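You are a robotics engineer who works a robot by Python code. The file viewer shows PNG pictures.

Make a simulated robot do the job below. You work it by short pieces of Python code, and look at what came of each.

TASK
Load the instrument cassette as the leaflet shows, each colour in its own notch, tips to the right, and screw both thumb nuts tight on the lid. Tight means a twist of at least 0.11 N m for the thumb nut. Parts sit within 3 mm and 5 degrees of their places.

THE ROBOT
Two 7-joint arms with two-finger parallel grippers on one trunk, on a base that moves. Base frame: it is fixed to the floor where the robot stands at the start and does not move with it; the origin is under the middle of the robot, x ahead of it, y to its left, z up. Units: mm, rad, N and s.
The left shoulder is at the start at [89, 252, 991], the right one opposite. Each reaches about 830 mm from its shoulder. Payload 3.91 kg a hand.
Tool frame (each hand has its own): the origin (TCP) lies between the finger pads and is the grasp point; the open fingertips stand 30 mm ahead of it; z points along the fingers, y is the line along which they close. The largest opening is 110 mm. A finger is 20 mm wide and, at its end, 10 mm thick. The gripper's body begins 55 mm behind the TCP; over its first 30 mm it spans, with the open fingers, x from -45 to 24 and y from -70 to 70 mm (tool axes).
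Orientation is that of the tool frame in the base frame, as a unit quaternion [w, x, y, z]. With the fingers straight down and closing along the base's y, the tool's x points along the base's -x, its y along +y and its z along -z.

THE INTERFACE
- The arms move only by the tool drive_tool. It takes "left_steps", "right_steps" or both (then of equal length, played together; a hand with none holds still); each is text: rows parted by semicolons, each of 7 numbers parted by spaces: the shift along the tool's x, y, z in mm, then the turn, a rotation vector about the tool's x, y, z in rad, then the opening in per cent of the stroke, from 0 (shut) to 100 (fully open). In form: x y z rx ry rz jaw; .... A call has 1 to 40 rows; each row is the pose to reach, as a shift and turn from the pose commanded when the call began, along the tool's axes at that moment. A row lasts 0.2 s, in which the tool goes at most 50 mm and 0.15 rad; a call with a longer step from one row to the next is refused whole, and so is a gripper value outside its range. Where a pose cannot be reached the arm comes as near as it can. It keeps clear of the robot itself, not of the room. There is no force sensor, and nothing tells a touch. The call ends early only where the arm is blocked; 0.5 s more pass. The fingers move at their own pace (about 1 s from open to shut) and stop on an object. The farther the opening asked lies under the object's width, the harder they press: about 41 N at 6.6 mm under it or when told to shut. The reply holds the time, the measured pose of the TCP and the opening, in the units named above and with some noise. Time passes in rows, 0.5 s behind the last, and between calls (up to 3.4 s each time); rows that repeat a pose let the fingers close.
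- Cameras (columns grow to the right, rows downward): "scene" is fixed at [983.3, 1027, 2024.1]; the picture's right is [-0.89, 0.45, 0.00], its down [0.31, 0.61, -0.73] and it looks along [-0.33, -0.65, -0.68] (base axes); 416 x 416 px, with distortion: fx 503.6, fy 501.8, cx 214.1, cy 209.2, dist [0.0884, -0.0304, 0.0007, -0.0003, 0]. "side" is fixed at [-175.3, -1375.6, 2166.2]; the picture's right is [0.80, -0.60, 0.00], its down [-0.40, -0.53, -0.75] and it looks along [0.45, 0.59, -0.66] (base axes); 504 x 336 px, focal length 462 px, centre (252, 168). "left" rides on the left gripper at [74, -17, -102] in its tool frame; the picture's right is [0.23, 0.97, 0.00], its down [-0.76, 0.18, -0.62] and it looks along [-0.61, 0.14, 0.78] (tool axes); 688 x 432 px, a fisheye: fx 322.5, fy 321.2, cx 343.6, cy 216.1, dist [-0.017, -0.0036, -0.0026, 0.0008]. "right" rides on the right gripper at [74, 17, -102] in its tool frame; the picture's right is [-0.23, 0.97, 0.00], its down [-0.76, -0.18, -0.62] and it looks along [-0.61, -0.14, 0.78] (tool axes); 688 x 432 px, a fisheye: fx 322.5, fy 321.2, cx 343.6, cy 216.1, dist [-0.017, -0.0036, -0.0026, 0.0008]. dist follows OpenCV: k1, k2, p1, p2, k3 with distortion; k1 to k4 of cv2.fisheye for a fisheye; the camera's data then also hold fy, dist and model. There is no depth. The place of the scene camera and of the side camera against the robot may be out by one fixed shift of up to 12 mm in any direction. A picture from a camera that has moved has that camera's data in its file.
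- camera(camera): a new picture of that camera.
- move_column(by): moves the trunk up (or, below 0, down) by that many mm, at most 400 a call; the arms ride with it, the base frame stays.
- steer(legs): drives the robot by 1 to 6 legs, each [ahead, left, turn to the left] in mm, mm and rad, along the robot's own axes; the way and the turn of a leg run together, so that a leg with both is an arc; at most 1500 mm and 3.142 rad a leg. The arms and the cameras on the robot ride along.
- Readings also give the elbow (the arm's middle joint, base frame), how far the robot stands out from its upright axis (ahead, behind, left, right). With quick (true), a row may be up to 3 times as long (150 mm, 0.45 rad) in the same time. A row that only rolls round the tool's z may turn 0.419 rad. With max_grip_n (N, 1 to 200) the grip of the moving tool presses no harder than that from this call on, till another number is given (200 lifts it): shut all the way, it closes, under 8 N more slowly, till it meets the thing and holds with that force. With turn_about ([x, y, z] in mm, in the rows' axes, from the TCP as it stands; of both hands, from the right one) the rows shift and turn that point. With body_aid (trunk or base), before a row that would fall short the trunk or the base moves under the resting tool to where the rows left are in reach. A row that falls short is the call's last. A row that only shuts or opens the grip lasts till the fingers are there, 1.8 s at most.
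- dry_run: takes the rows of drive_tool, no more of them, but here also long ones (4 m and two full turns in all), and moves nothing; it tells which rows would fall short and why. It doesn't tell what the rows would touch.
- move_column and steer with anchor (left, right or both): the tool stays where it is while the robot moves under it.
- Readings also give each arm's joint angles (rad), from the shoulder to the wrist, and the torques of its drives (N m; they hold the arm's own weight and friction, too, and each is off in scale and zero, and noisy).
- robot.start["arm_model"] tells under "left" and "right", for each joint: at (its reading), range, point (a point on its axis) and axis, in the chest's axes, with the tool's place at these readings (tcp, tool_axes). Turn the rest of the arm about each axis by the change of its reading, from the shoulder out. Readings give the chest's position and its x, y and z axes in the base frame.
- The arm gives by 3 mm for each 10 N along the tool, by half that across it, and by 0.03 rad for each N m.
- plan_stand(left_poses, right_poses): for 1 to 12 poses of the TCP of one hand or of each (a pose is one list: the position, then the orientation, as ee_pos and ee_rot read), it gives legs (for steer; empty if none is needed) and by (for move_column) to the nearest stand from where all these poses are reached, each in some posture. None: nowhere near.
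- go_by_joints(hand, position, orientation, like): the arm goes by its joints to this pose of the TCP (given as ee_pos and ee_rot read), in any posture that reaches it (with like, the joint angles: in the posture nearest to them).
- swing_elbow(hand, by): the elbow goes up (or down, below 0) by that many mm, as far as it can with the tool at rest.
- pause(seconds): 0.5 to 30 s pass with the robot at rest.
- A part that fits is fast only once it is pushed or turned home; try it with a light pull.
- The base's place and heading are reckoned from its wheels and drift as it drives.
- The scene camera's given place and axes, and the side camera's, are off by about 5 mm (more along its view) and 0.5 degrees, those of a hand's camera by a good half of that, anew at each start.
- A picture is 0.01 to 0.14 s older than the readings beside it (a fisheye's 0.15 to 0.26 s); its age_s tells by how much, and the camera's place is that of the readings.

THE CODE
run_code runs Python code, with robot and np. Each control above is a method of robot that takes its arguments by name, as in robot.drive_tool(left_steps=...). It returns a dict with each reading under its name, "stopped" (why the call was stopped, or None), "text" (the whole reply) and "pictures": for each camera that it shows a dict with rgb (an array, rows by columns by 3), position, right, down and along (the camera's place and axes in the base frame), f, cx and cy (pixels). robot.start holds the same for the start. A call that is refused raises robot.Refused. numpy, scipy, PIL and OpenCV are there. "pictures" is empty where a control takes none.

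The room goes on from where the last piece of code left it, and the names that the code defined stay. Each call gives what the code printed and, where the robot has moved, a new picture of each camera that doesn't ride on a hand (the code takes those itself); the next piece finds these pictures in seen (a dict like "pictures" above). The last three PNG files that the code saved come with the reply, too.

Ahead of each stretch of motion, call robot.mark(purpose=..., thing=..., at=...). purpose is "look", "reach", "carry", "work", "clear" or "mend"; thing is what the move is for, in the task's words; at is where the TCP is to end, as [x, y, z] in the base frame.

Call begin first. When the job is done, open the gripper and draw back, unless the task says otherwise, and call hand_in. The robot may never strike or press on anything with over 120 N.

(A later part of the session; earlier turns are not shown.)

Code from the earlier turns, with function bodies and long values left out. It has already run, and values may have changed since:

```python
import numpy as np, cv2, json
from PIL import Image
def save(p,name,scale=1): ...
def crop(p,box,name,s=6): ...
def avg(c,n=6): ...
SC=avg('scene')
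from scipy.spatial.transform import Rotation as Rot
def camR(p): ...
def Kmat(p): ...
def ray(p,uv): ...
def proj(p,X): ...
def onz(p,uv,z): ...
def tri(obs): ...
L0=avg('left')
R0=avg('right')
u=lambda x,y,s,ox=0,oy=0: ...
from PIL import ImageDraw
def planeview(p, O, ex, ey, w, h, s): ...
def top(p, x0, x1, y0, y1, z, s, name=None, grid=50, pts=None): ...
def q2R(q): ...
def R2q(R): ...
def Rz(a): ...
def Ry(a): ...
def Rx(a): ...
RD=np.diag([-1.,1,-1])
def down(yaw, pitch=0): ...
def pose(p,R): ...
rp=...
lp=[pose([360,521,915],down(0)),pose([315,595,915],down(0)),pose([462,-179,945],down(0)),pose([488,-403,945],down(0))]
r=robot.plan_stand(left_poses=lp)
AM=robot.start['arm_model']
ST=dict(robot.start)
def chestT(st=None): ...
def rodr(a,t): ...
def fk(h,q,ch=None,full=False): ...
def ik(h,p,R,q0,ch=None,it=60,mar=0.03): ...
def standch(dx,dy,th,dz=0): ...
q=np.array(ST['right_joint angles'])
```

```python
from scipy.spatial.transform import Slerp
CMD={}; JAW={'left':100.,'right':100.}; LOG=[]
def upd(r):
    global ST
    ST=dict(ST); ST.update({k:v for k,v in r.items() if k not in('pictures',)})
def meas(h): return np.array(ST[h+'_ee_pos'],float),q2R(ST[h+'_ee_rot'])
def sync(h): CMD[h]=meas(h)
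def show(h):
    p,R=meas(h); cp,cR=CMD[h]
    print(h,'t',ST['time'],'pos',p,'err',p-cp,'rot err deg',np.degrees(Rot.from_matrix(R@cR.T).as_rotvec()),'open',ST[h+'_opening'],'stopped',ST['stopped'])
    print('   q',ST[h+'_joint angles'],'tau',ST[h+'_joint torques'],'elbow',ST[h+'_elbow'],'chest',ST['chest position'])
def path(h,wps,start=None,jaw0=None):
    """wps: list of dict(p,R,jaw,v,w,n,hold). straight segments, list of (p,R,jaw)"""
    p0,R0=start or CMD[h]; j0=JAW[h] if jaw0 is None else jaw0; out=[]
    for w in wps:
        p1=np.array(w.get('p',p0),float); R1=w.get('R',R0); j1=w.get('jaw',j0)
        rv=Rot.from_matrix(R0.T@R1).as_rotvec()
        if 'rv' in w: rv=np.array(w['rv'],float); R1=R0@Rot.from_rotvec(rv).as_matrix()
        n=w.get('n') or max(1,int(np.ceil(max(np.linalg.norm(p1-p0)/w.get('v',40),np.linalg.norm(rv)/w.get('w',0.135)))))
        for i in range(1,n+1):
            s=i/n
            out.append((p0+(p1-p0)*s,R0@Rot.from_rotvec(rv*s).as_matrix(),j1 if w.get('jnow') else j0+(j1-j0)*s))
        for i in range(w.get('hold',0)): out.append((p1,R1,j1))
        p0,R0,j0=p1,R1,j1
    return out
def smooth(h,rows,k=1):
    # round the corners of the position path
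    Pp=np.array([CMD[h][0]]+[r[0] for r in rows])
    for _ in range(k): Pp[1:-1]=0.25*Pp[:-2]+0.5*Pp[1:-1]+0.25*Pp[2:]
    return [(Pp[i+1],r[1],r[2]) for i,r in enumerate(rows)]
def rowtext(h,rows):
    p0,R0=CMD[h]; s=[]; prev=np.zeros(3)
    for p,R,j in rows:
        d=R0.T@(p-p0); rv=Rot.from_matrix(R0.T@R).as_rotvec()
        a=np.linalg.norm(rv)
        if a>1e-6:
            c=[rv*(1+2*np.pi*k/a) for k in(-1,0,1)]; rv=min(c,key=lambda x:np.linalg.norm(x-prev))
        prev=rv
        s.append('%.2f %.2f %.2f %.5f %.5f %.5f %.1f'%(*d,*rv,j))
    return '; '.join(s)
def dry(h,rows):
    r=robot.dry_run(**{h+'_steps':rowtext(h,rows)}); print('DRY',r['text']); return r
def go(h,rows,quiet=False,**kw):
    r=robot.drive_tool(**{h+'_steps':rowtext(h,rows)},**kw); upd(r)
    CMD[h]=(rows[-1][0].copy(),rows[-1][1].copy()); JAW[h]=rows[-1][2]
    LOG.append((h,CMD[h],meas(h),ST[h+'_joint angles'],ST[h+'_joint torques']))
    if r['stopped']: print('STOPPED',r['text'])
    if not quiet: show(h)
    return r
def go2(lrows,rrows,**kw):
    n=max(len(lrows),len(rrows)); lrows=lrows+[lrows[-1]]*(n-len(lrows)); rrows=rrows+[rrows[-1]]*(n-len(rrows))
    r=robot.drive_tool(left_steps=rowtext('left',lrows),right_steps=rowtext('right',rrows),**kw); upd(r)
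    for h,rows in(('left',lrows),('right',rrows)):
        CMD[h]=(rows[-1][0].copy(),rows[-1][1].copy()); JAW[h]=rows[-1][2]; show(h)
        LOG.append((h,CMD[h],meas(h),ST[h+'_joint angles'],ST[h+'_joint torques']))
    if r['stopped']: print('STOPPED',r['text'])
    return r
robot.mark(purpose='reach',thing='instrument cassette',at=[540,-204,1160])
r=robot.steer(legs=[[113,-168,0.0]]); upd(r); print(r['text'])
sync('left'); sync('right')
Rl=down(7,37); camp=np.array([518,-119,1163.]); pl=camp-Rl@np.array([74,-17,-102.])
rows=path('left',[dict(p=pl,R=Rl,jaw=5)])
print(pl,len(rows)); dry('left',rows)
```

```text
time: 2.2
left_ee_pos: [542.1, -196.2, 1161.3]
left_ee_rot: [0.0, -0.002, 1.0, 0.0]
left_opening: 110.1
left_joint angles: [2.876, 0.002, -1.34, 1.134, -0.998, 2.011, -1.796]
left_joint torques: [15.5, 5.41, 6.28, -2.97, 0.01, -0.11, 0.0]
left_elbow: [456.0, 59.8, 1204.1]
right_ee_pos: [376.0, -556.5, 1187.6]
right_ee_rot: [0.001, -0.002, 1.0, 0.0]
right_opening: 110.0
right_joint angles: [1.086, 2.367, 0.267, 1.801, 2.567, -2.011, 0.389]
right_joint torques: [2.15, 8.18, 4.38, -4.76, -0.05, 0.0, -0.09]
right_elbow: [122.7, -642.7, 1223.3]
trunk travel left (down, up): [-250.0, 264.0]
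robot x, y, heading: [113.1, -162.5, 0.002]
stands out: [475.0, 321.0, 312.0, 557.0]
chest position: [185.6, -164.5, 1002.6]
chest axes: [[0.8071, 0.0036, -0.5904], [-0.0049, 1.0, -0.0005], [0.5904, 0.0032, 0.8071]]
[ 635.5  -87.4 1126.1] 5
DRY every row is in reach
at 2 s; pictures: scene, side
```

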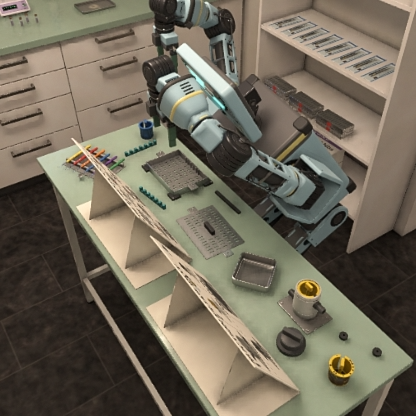

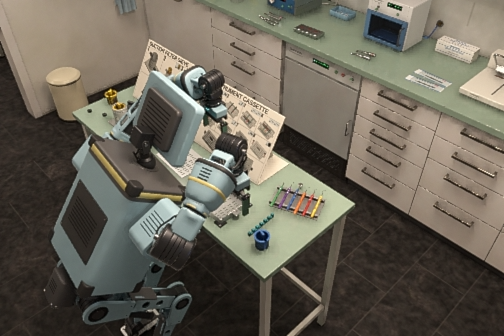

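```python
def shot(h,n=6):
    p=avg(h,n); p['h']=h; p['tcp']=meas(h); p['cmd']=CMD[h]; p['open']=ST[h+'_opening']; p['q']=ST[h+'_joint angles']; return p
L1=shot('left'); R1=shot('right')
top(L1,350,900,-720,100,878,1.8,'tl.png'); top(R1,350,900,-720,100,878,1.8,'tr.png')
robot.mark(purpose='look',thing='leaflet',at=[float(v) for v in pl])
rows=path('left',[dict(p=pl,R=Rl,jaw=5,n=6)])
go('left',rows)
L2=shot('left',10)
Image.fromarray(L2['rgb'][::-1,::-1]).resize((1720,1080),Image.LANCZOS).save('l2.png')
```

```text
left t 3.9 pos [ 636.   -89.4 1125.8] err [ 0.5 -2.  -0.3] rot err deg [-0.2  0.2  0.1] open 4.3 stopped None
   q [2.862, 0.379, -1.485, 1.686, -1.56, 1.728, -1.738] tau [16.46, 1.38, 7.31, -4.68, -0.46, -0.07, 0.01] elbow [452.3, 186.0, 1189.1] chest [185.6, -163.5, 1002.5]
at 4 s; pictures: scene, side, tl.png, tr.png, l2.png
```

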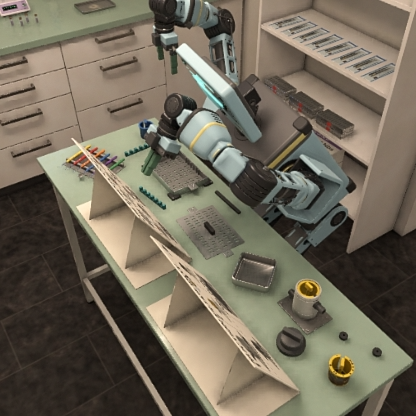

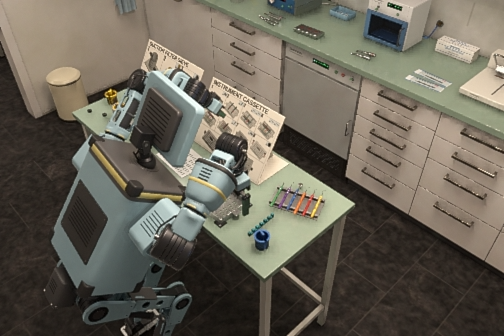

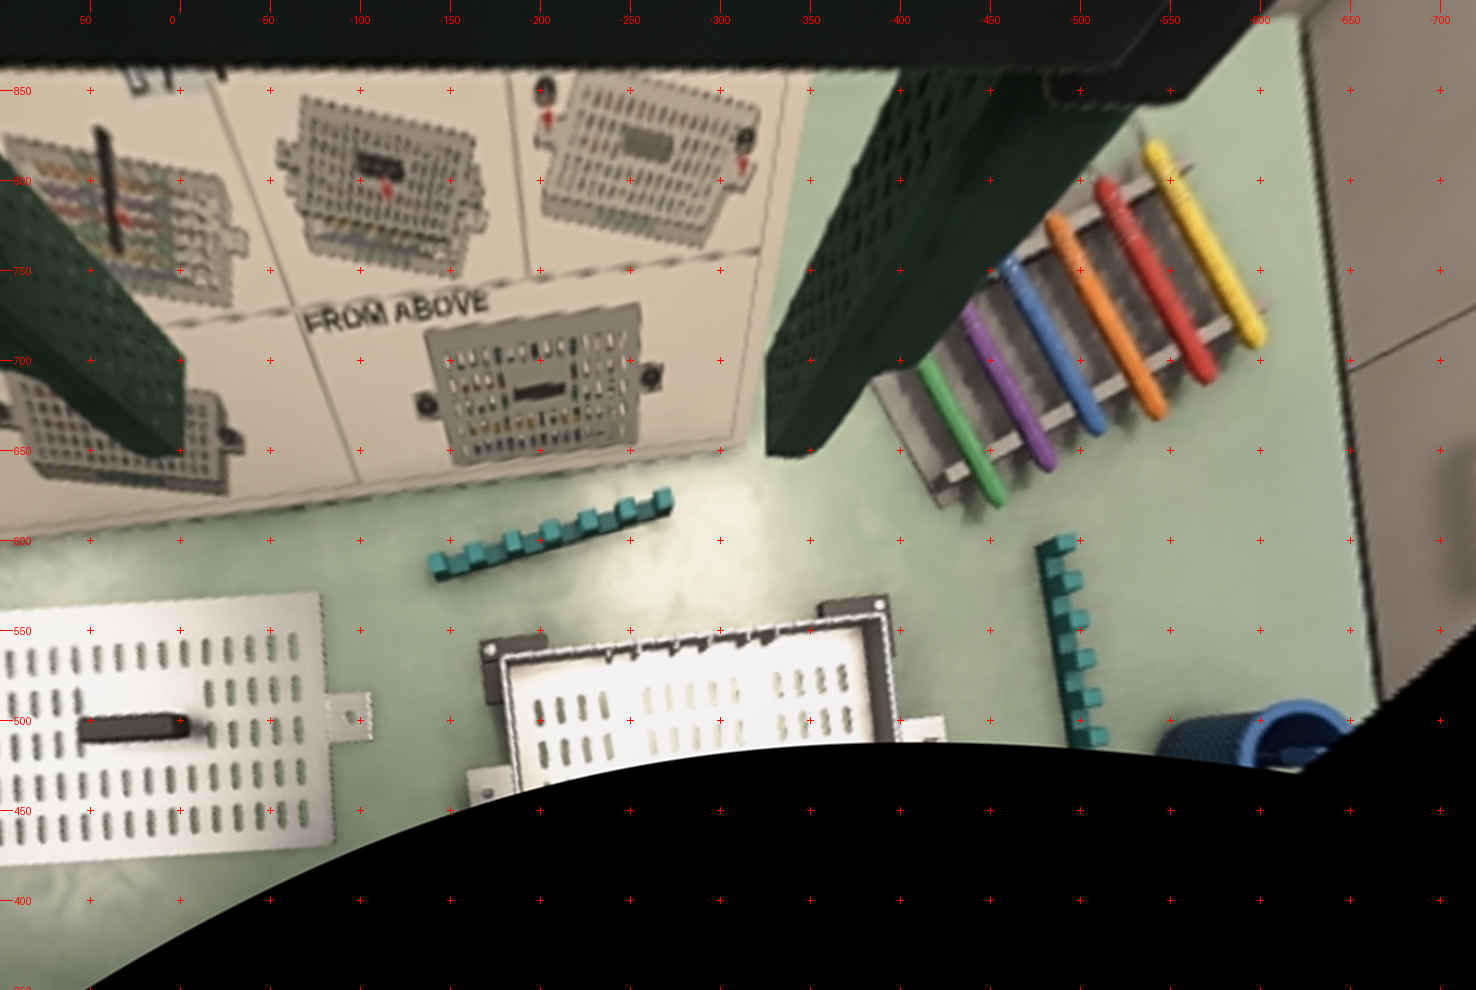

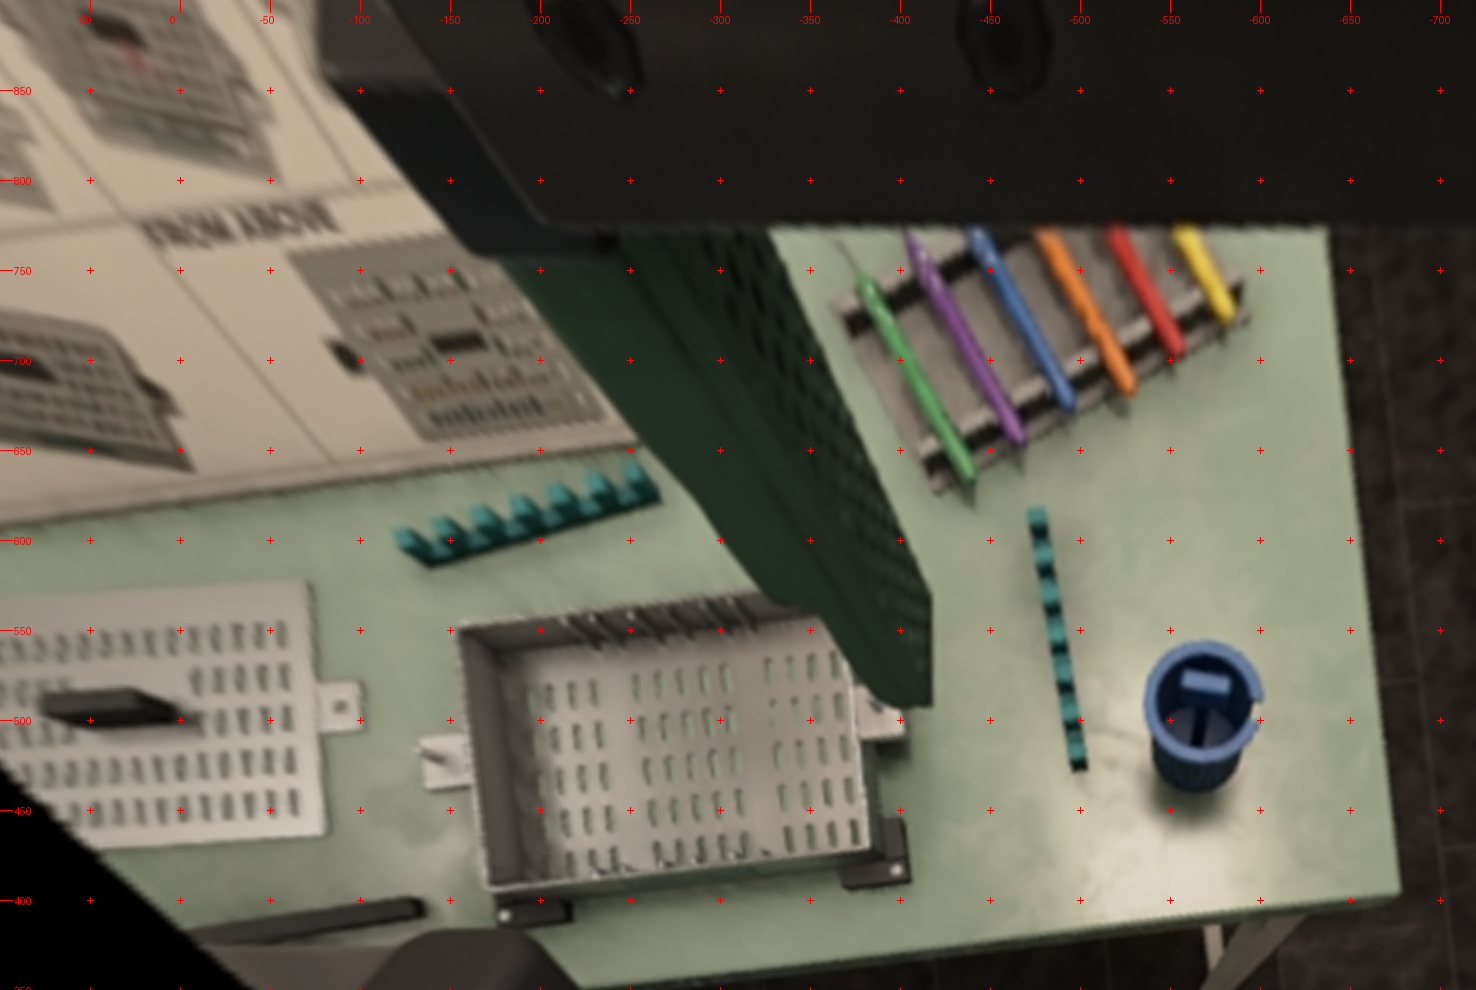

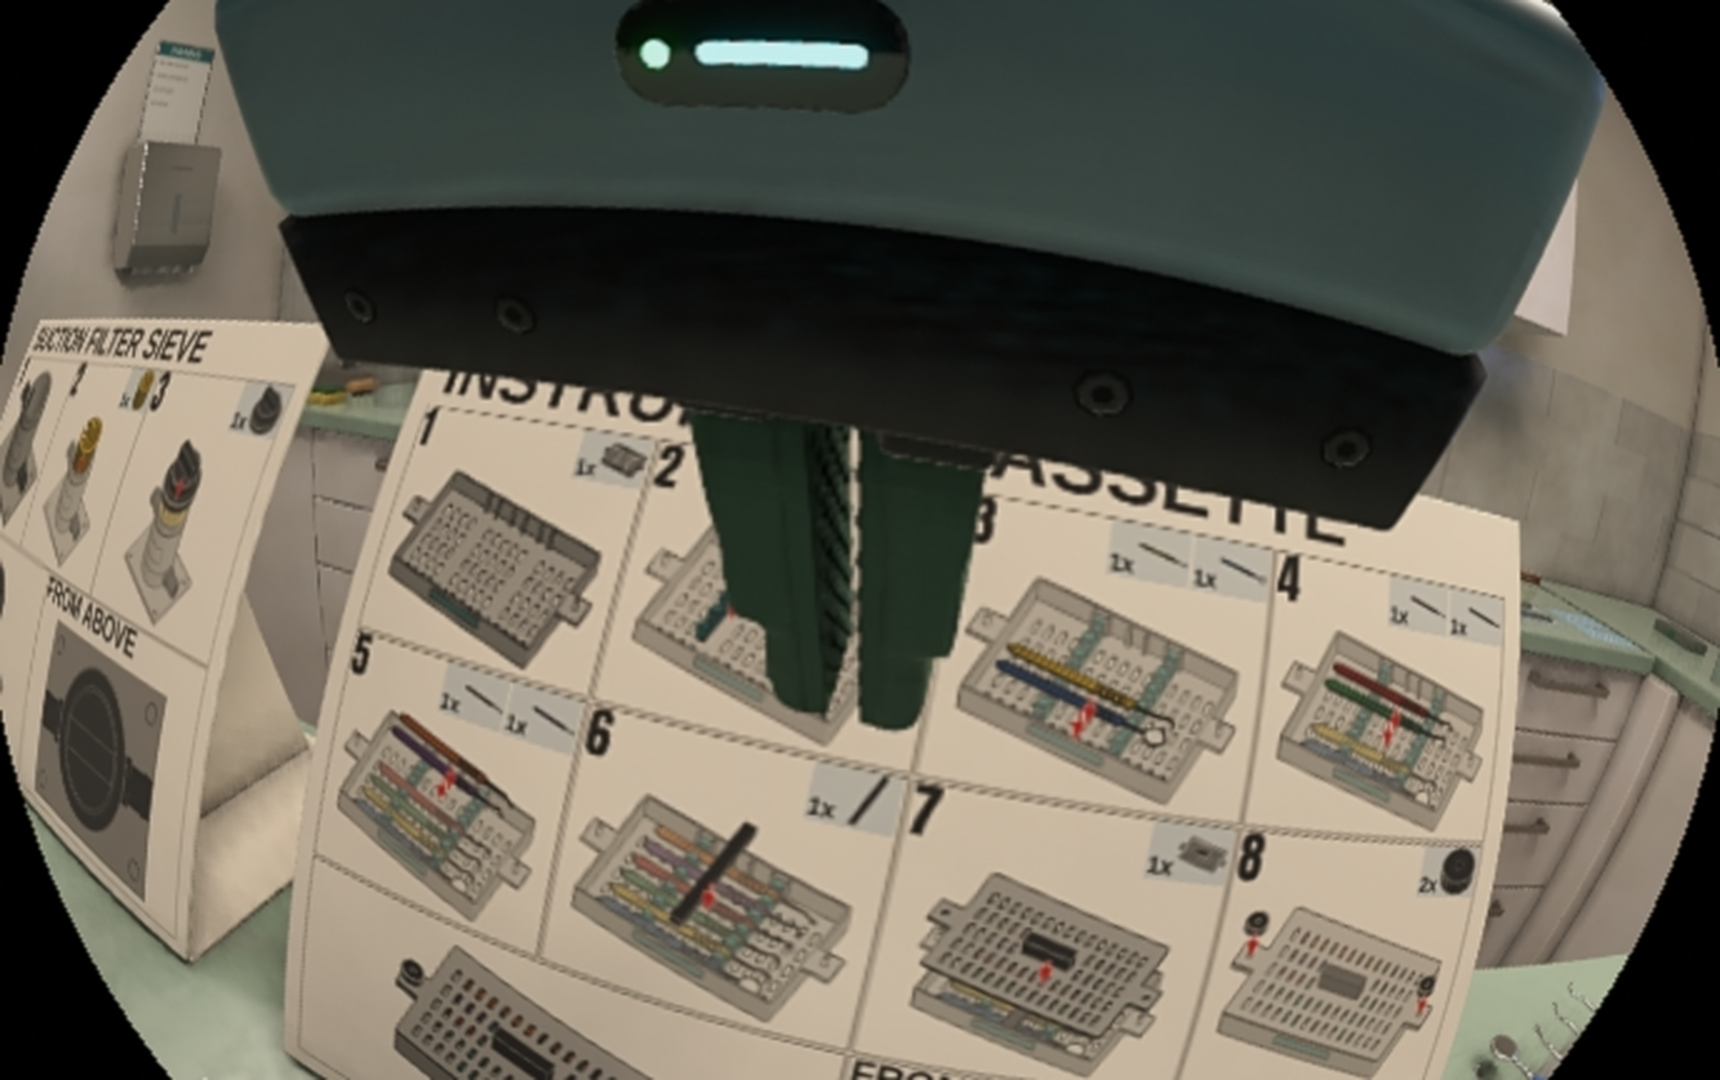

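```python
er=np.array([np.sin(np.radians(7)),-np.cos(np.radians(7)),0]); ef=np.array([np.cos(np.radians(7)),np.sin(np.radians(7)),0]); ez=np.array([0,0,1.])
eu=ef*np.sin(np.radians(30.5))+ez*np.cos(np.radians(30.5)); LO=np.array([597,112,880.])
def leaf(p,a0,a1,b0,b1,s,name,gain=1.0):
    a=planeview(p,LO+a0*er+b1*eu,er,-eu,a1-a0,b1-b0,s)
    hsv=cv2.cvtColor(a,cv2.COLOR_RGB2HSV).astype(float); hsv[...,1]*=gain
    Image.fromarray(cv2.cvtColor(np.clip(hsv,0,255).astype(np.uint8),cv2.COLOR_HSV2RGB)).save(name)
L2w=dict(L2); bg=L2['rgb'][100:110,330:340].reshape(-1,3).mean(0); print(bg)
L2w['rgb']=np.clip(L2['rgb']/np.array([186,165,138.])*225,0,255).astype(np.uint8)
leaf(L2w,0,220,90,275,6.5,'a.png',1.3); leaf(L2w,205,425,90,275,6.5,'b.png',1.3)
L1w=dict(L1); L1w['rgb']=np.clip(L1['rgb']/np.array([196,175,148.])*225,0,255).astype(np.uint8)
leaf(L1w,100,425,0,190,4.5,'c.png',1.3)
```

```text
[174.6 168.1 154. ]
at 4 s; pictures: a.png, b.png, c.png
```

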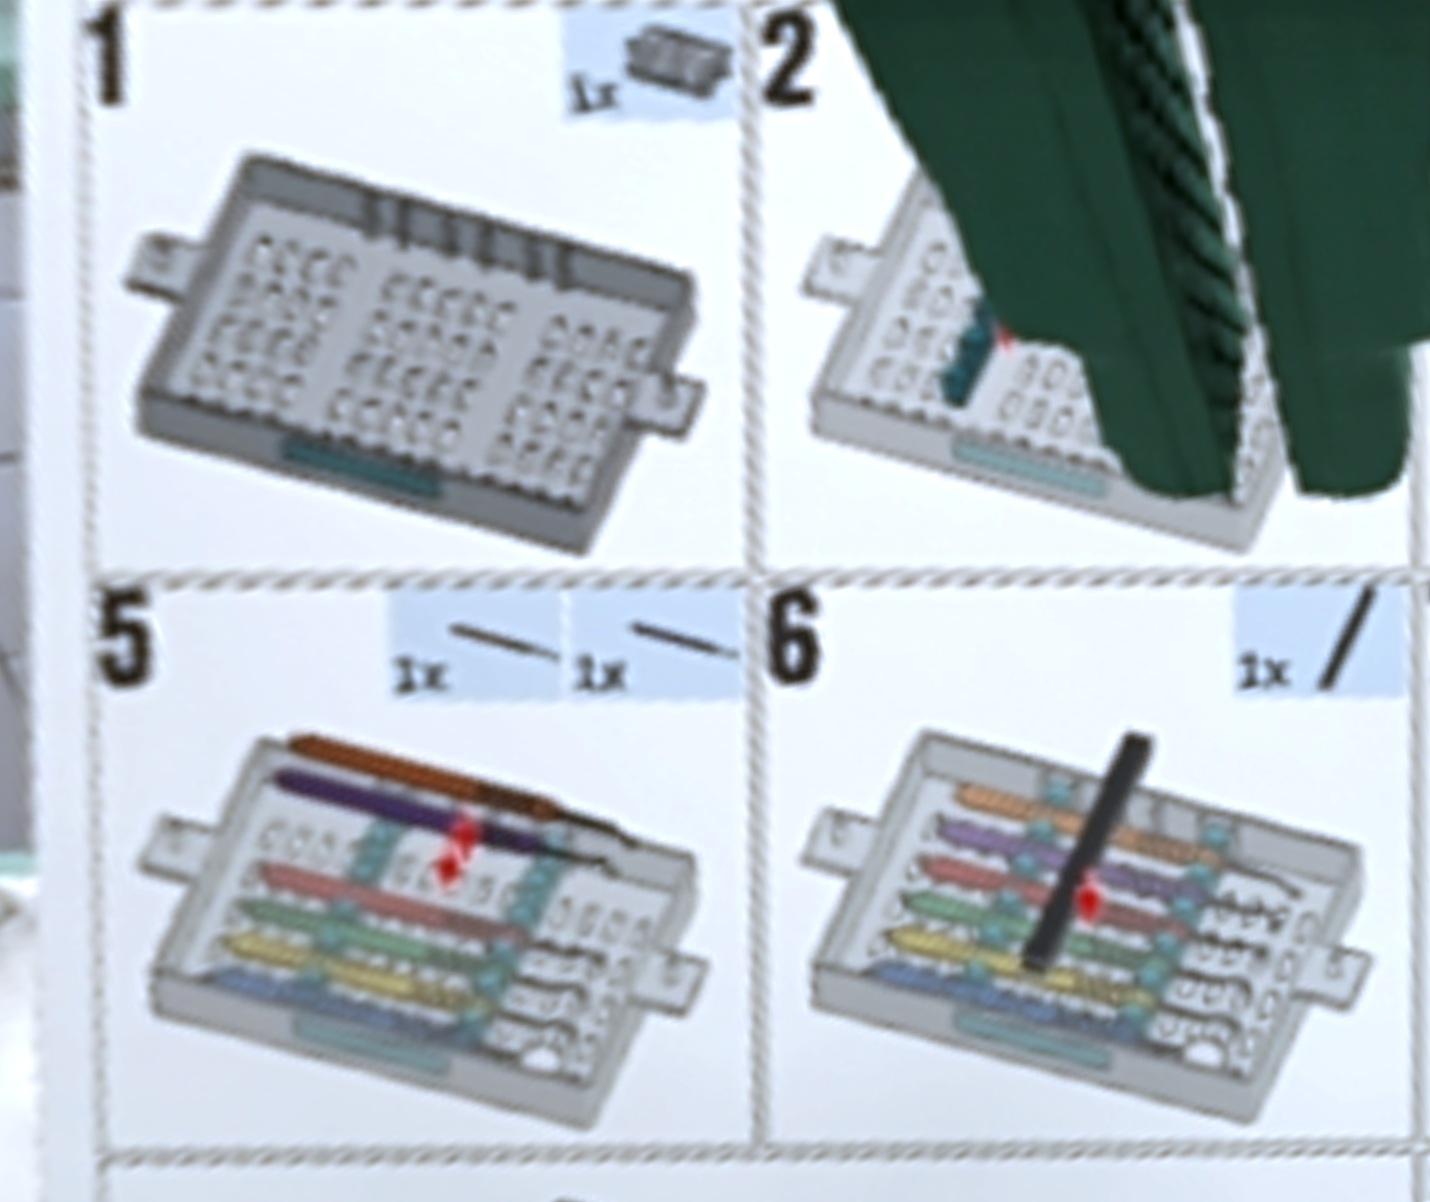

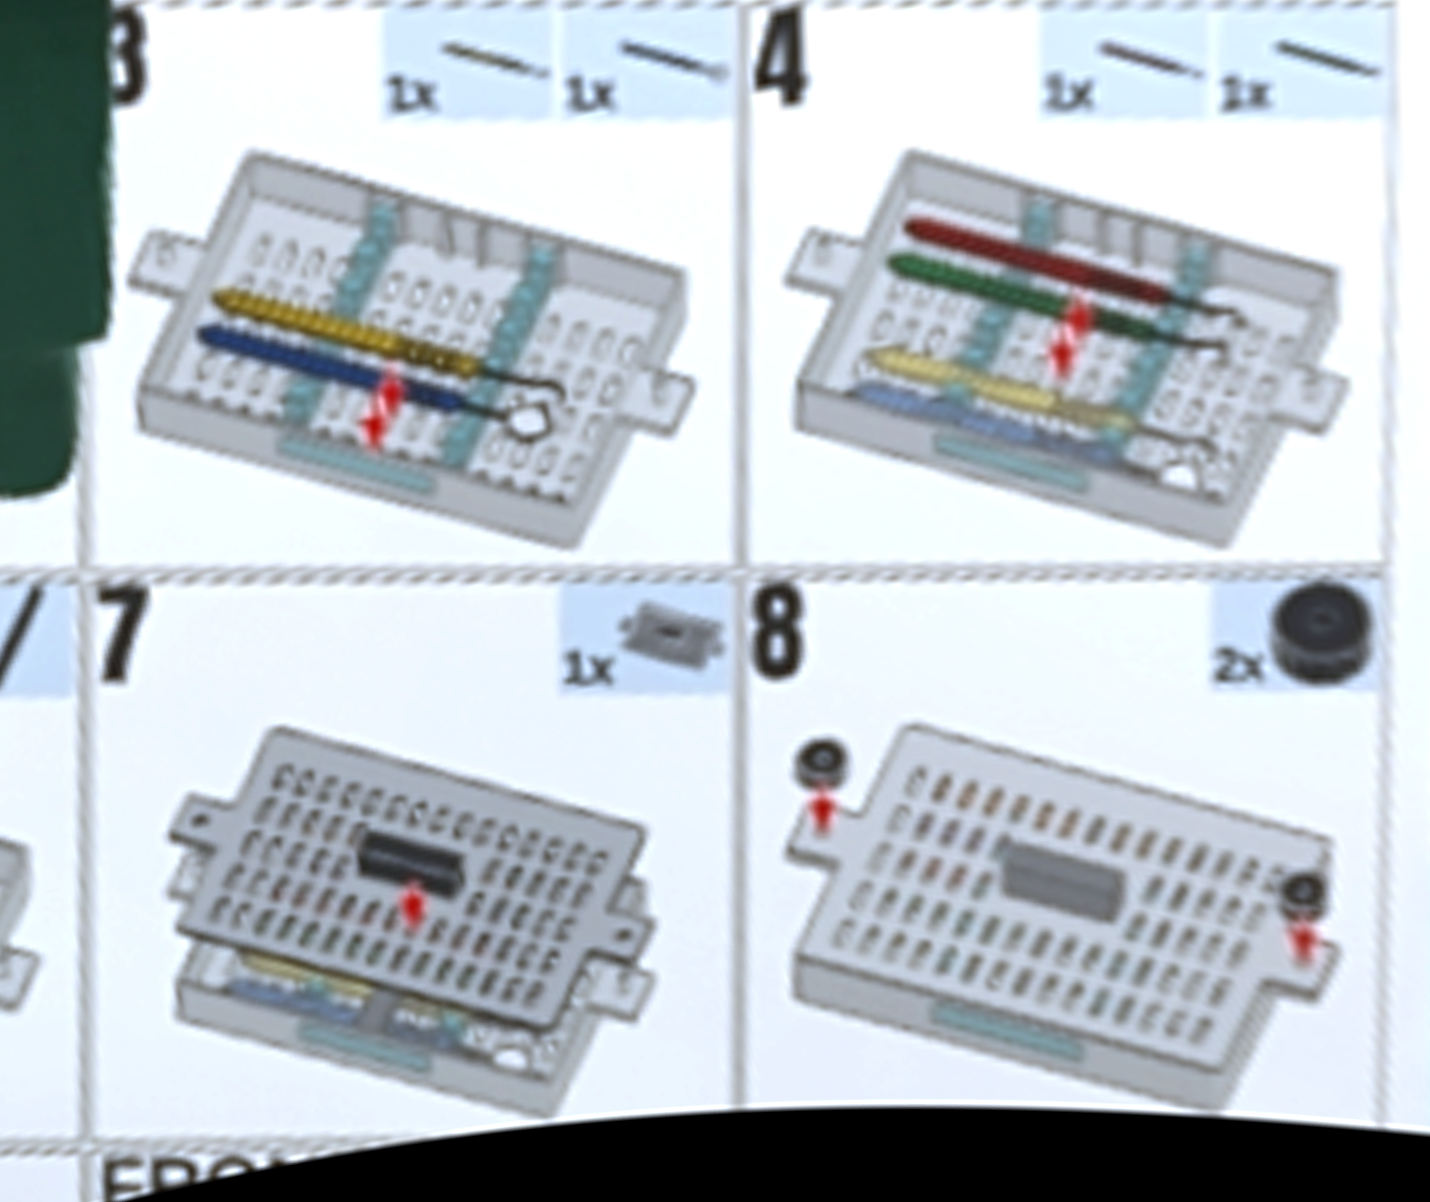

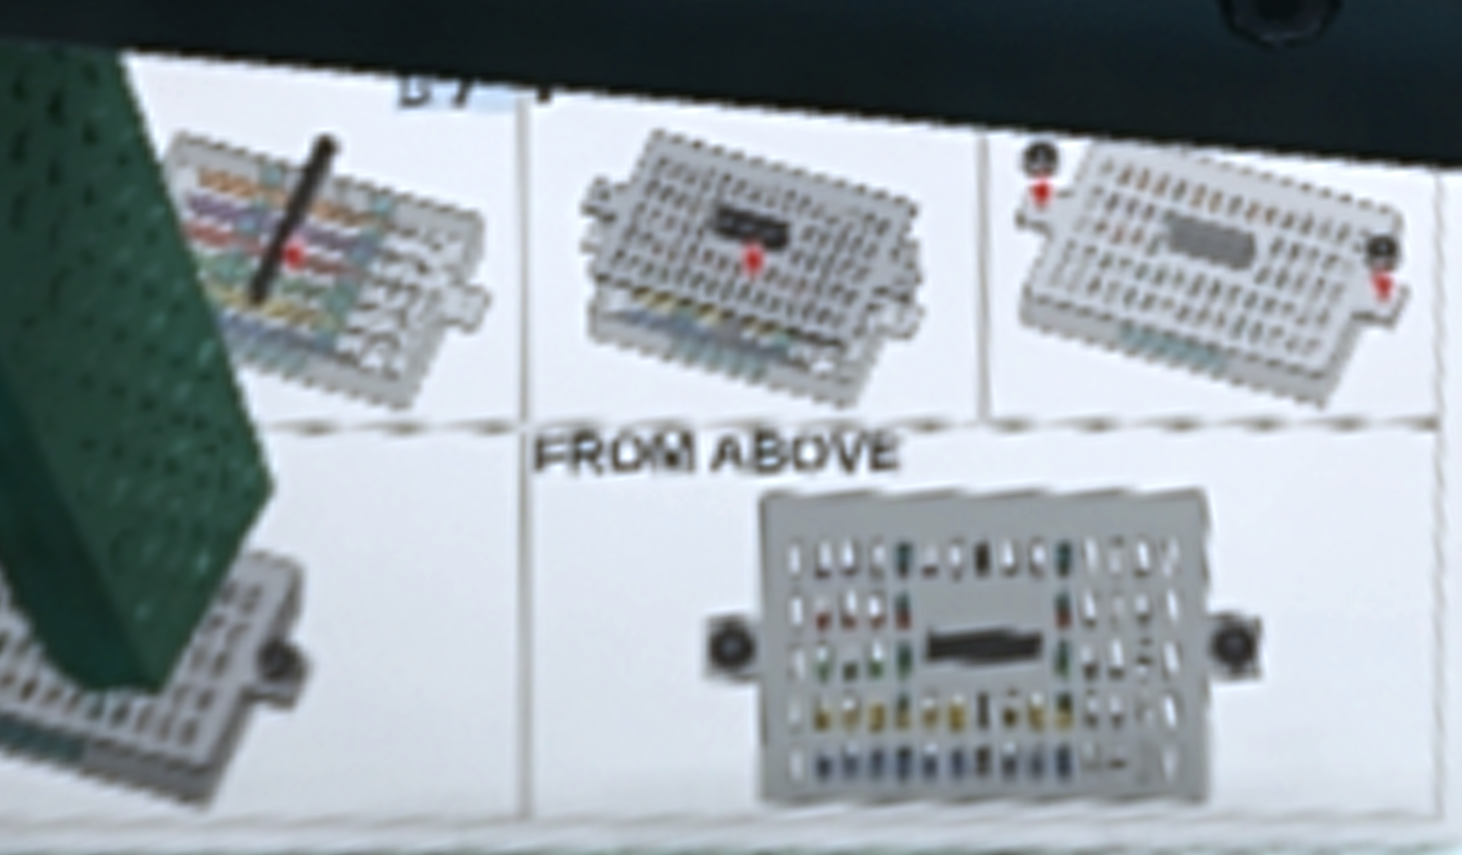

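```python
np.set_printoptions(precision=2,suppress=True,linewidth=170)
def rel(a,b): return camR(a).T@(b['position']-a['position']), np.degrees(Rot.from_matrix(camR(a).T@camR(b)).as_rotvec())
print(rel(L0,R0)); print(rel(L1,R1))
def mount(s):
    r=np.array([0.23*s,0.97,0]); 
    a=np.radians(13.14); t=np.radians(38.56)
    right=np.array([s*np.sin(a),np.cos(a),0]); f=np.array([-np.cos(a),s*np.sin(a),0])
    along=f*np.sin(t)+np.array([0,0,np.cos(t)]); dn=np.cross(along,right)
    return np.array([74,-17.*s,-102]),np.array([right,dn,along]).T
MT={'left':mount(1),'right':mount(-1)}
print(MT)
def tool_from_cam(p,h):
    t,M=MT[h]; R=camR(p)@M.T; return p['position']-R@t,R
for p,h,m in[(L0,'left',(robot.start['left_ee_pos'],q2R(robot.start['left_ee_rot']))),(R0,'right',(robot.start['right_ee_pos'],q2R(robot.start['right_ee_rot']))),(L1,'left',L1['tcp']),(R1,'right',R1['tcp']),(L2,'left',L2['tcp'])]:
    t,R=tool_from_cam(p,h); print(h,t,t-m[0],np.degrees(Rot.from_matrix(R@m[1].T).as_rotvec()))
print(CMD['left'][0])
top(L1,470,660,-420,-120,890,5,'a.png',grid=20)
top(R1,380,640,-520,-130,890,4,'b.png',grid=20)
top(L0,360,600,-450,-150,905,5,'c.png',grid=20)
```

```text
(array([-276.71, -169.94, -169.09]), array([ -0.03, -16.37,  20.64]))
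(array([-275.18, -170.77, -168.84]), array([ -0.16, -16.32,  20.62]))
{'left': (array([  74.,  -17., -102.]), array([[ 0.23, -0.76, -0.61],
       [ 0.97,  0.18,  0.14],
       [ 0.  , -0.62,  0.78]])), 'right': (array([  74.,   17., -102.]), array([[-0.23, -0.76, -0.61],
       [ 0.97, -0.18, -0.14],
       [ 0.  , -0.62,  0.78]]))}
left [ 432.42  -34.76 1159.41] [ 2.12 -0.26 -0.99] [-0.02 -0.01 -0.01]
right [ 263.26 -392.31 1185.84] [ 0.66  0.49 -1.86] [ 0.04  0.07 -0.07]
left [ 543.26 -197.78 1159.54] [ 1.16 -1.58 -1.76] [-0.04  0.04 -0.01]
right [ 374.98 -554.53 1185.64] [-1.02  1.97 -1.96] [ 0.06 -0.01 -0.02]
left [ 636.75  -90.47 1125.26] [ 0.75 -1.07 -0.54] [ 0.13 -0.1  -0.06]
[ 635.51  -87.44 1126.07]
at 4 s; pictures: a.png, b.png, c.png
```

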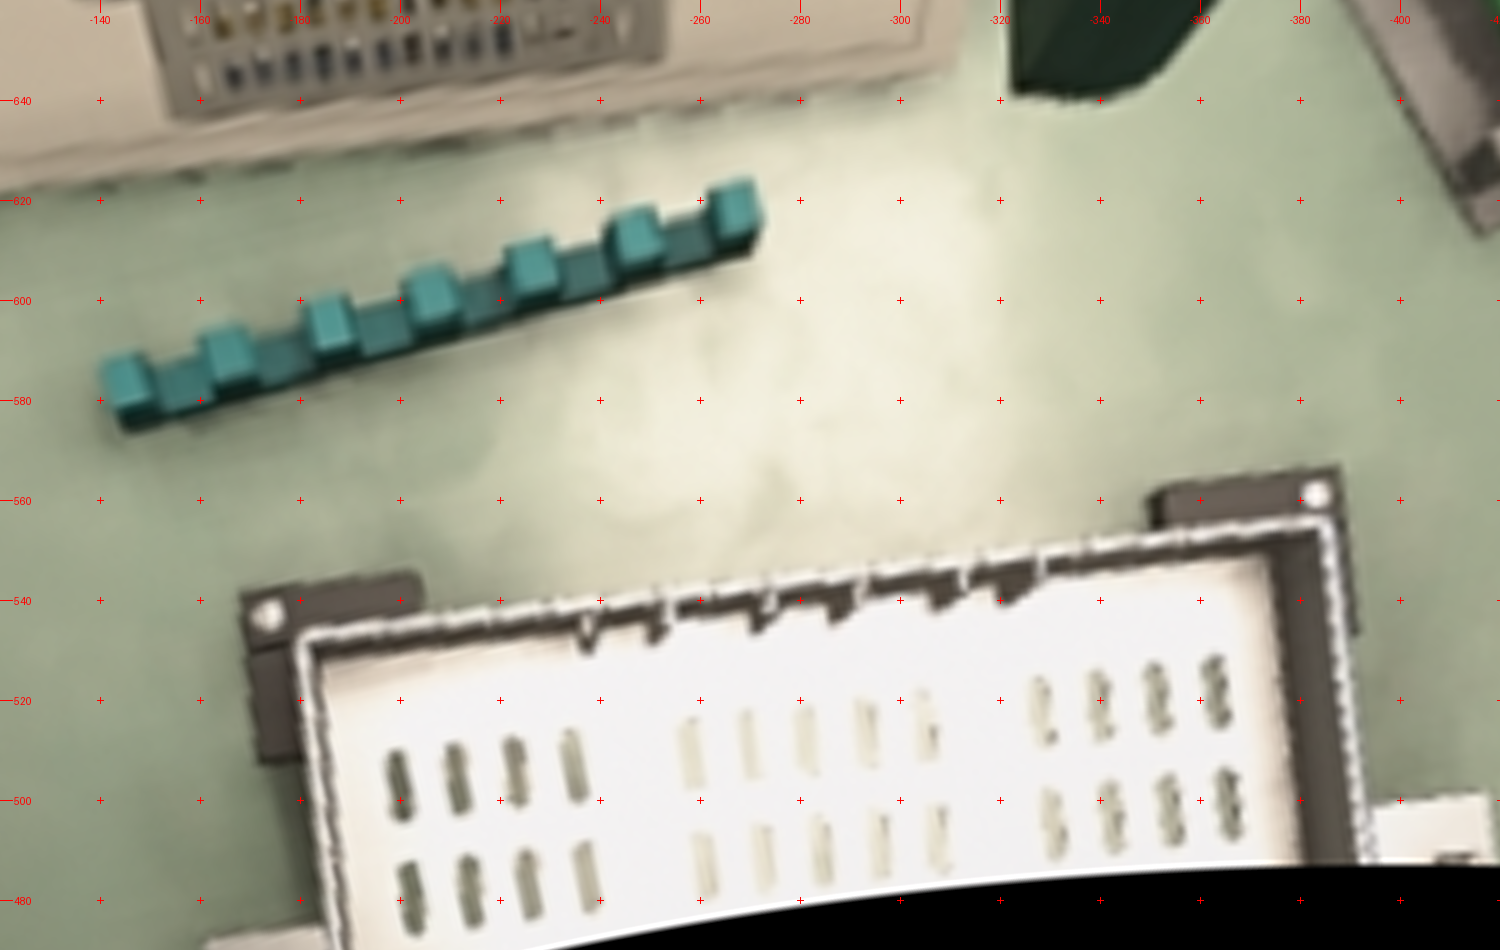

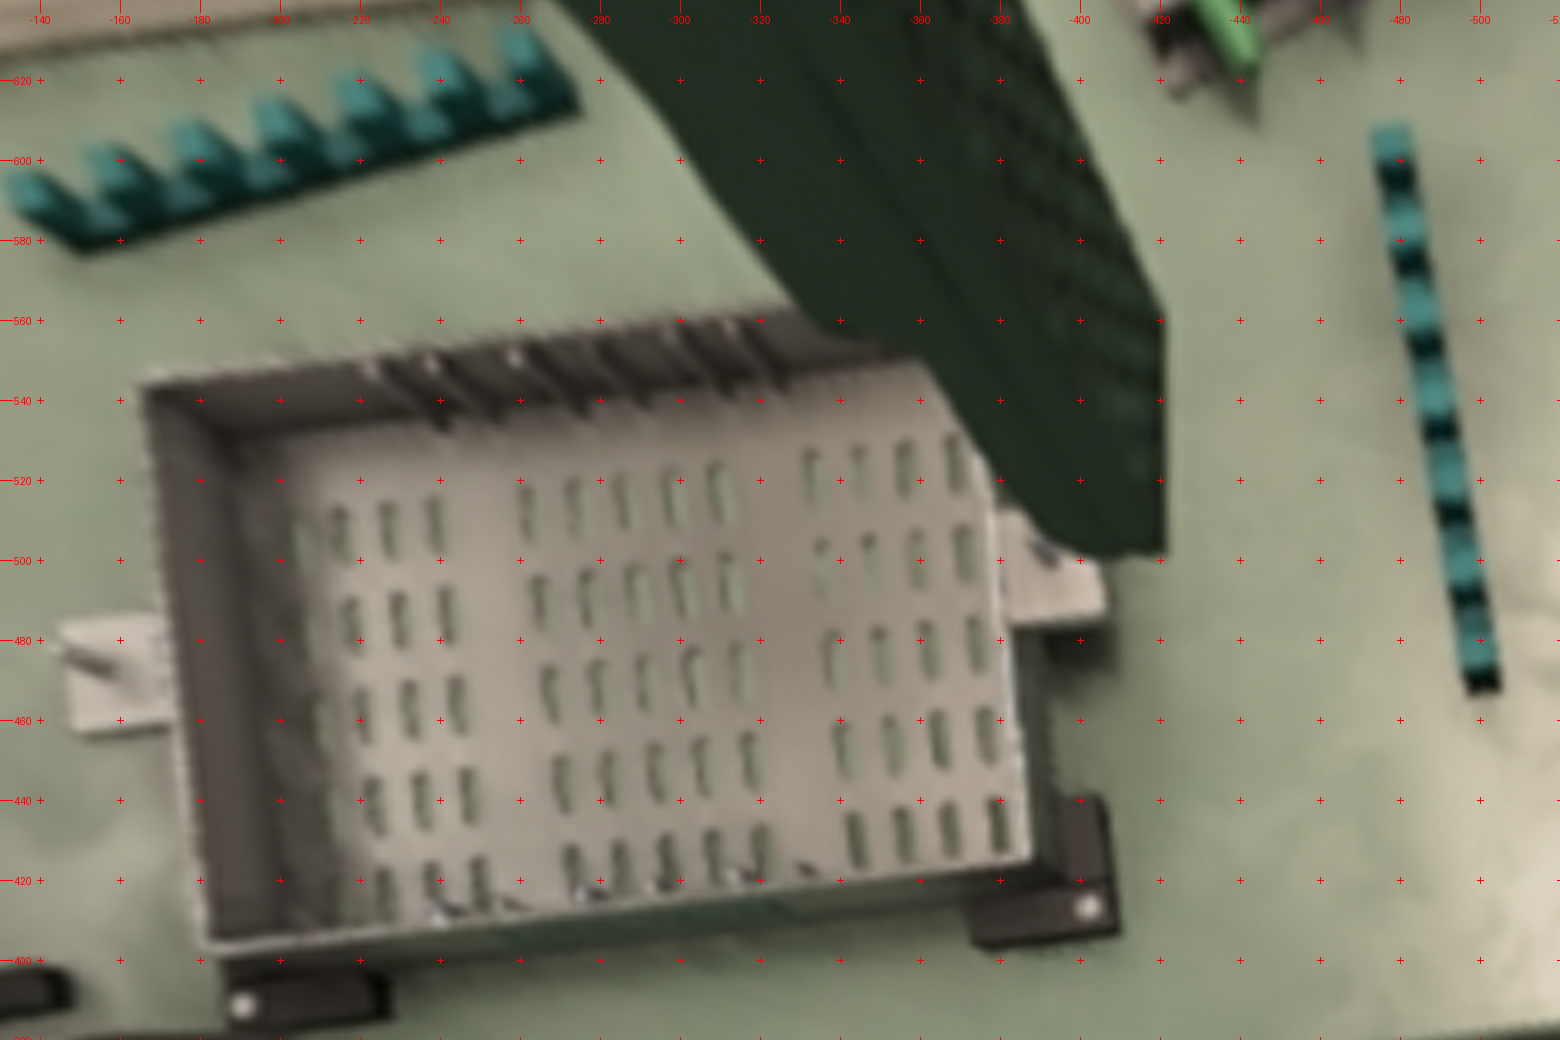

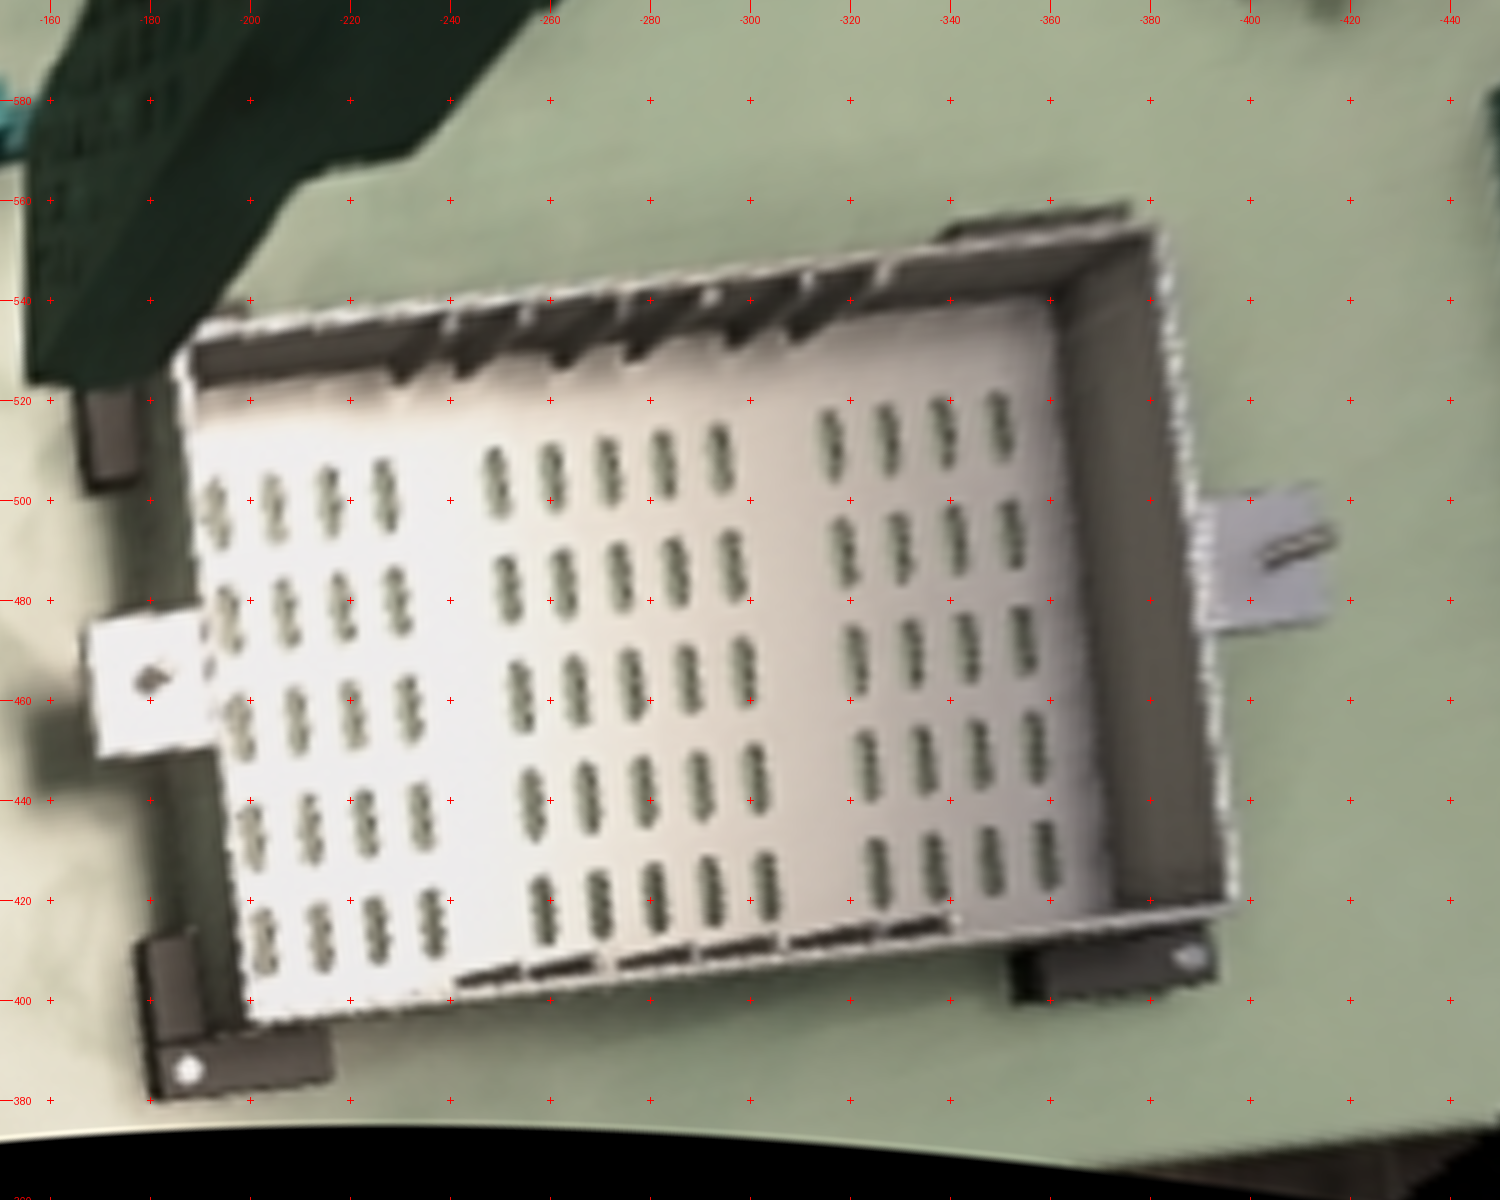

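```python
Rw=down(-86,25); pw=np.array([425,45,1095.])-Rw@MT['left'][0]; print(pw)
lrows=path('left',[dict(p=pw,R=Rw,jaw=100,n=14)])
pr=np.array([497,-494,980.]); 
rrows=path('right',[dict(p=pr,R=down(9.5),jaw=32,n=14)])
r=robot.dry_run(left_steps=rowtext('left',lrows),right_steps=rowtext('right',rrows)); print(r['text'])
```

```text
[ 449.64  -63.72 1033.83]
every row is in reach
at 4 s; pictures: scene, side
```

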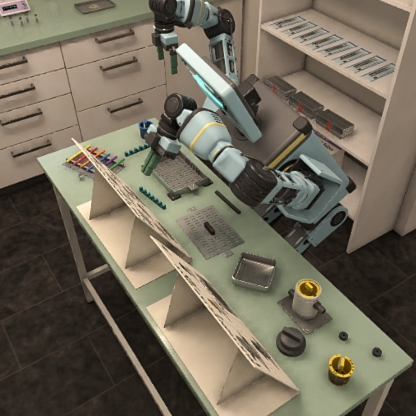

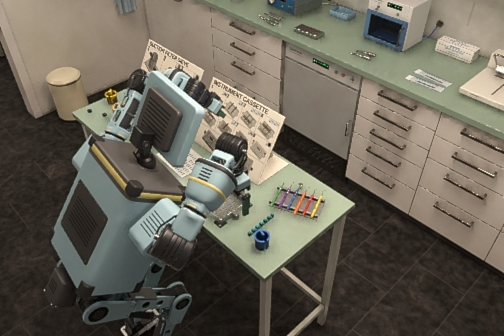

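```python
robot.mark(purpose='reach',thing='first rack',at=[536,-489,913])
go2(lrows,rrows)
L3=shot('left'); R3=shot('right')
def flip(p,name,s=2.3,box=None):
    a=p['rgb'][::-1,::-1] 
    im=Image.fromarray(a)
    if box: im=im.crop(box)
    im.resize((int(im.width*s),int(im.height*s)),Image.LANCZOS).save(name)
flip(L3,'a.png'); flip(R3,'b.png')
```

```text
left t 7.2 pos [ 451.   -66.5 1032.4] err [ 1.36 -2.78 -1.43] rot err deg [ 0.16 -0.26  0.04] open 109.6 stopped None
   q [2.44, 0.728, -1.019, 2.244, -1.033, 1.548, -2.962] tau [14.46, -0.4, 5.93, -4.1, 0.01, -0.32, 0.02] elbow [455.3, 291.6, 1068.2] chest [185.5, -163.6, 1002.0]
right t 7.2 pos [ 498.2 -494.8  977.4] err [ 1.2 -0.8 -2.6] rot err deg [0.1  0.24 0.02] open 34.8 stopped None
   q [0.59, 2.307, 0.293, 2.166, 2.311, -1.339, 0.473] tau [8.82, 8.11, 5.96, -4.56, 0.0, 0.01, -0.03] elbow [243.5, -657.9, 1216.6] chest [185.5, -163.6, 1002.0]
at 7 s; pictures: scene, side, a.png, b.png
```

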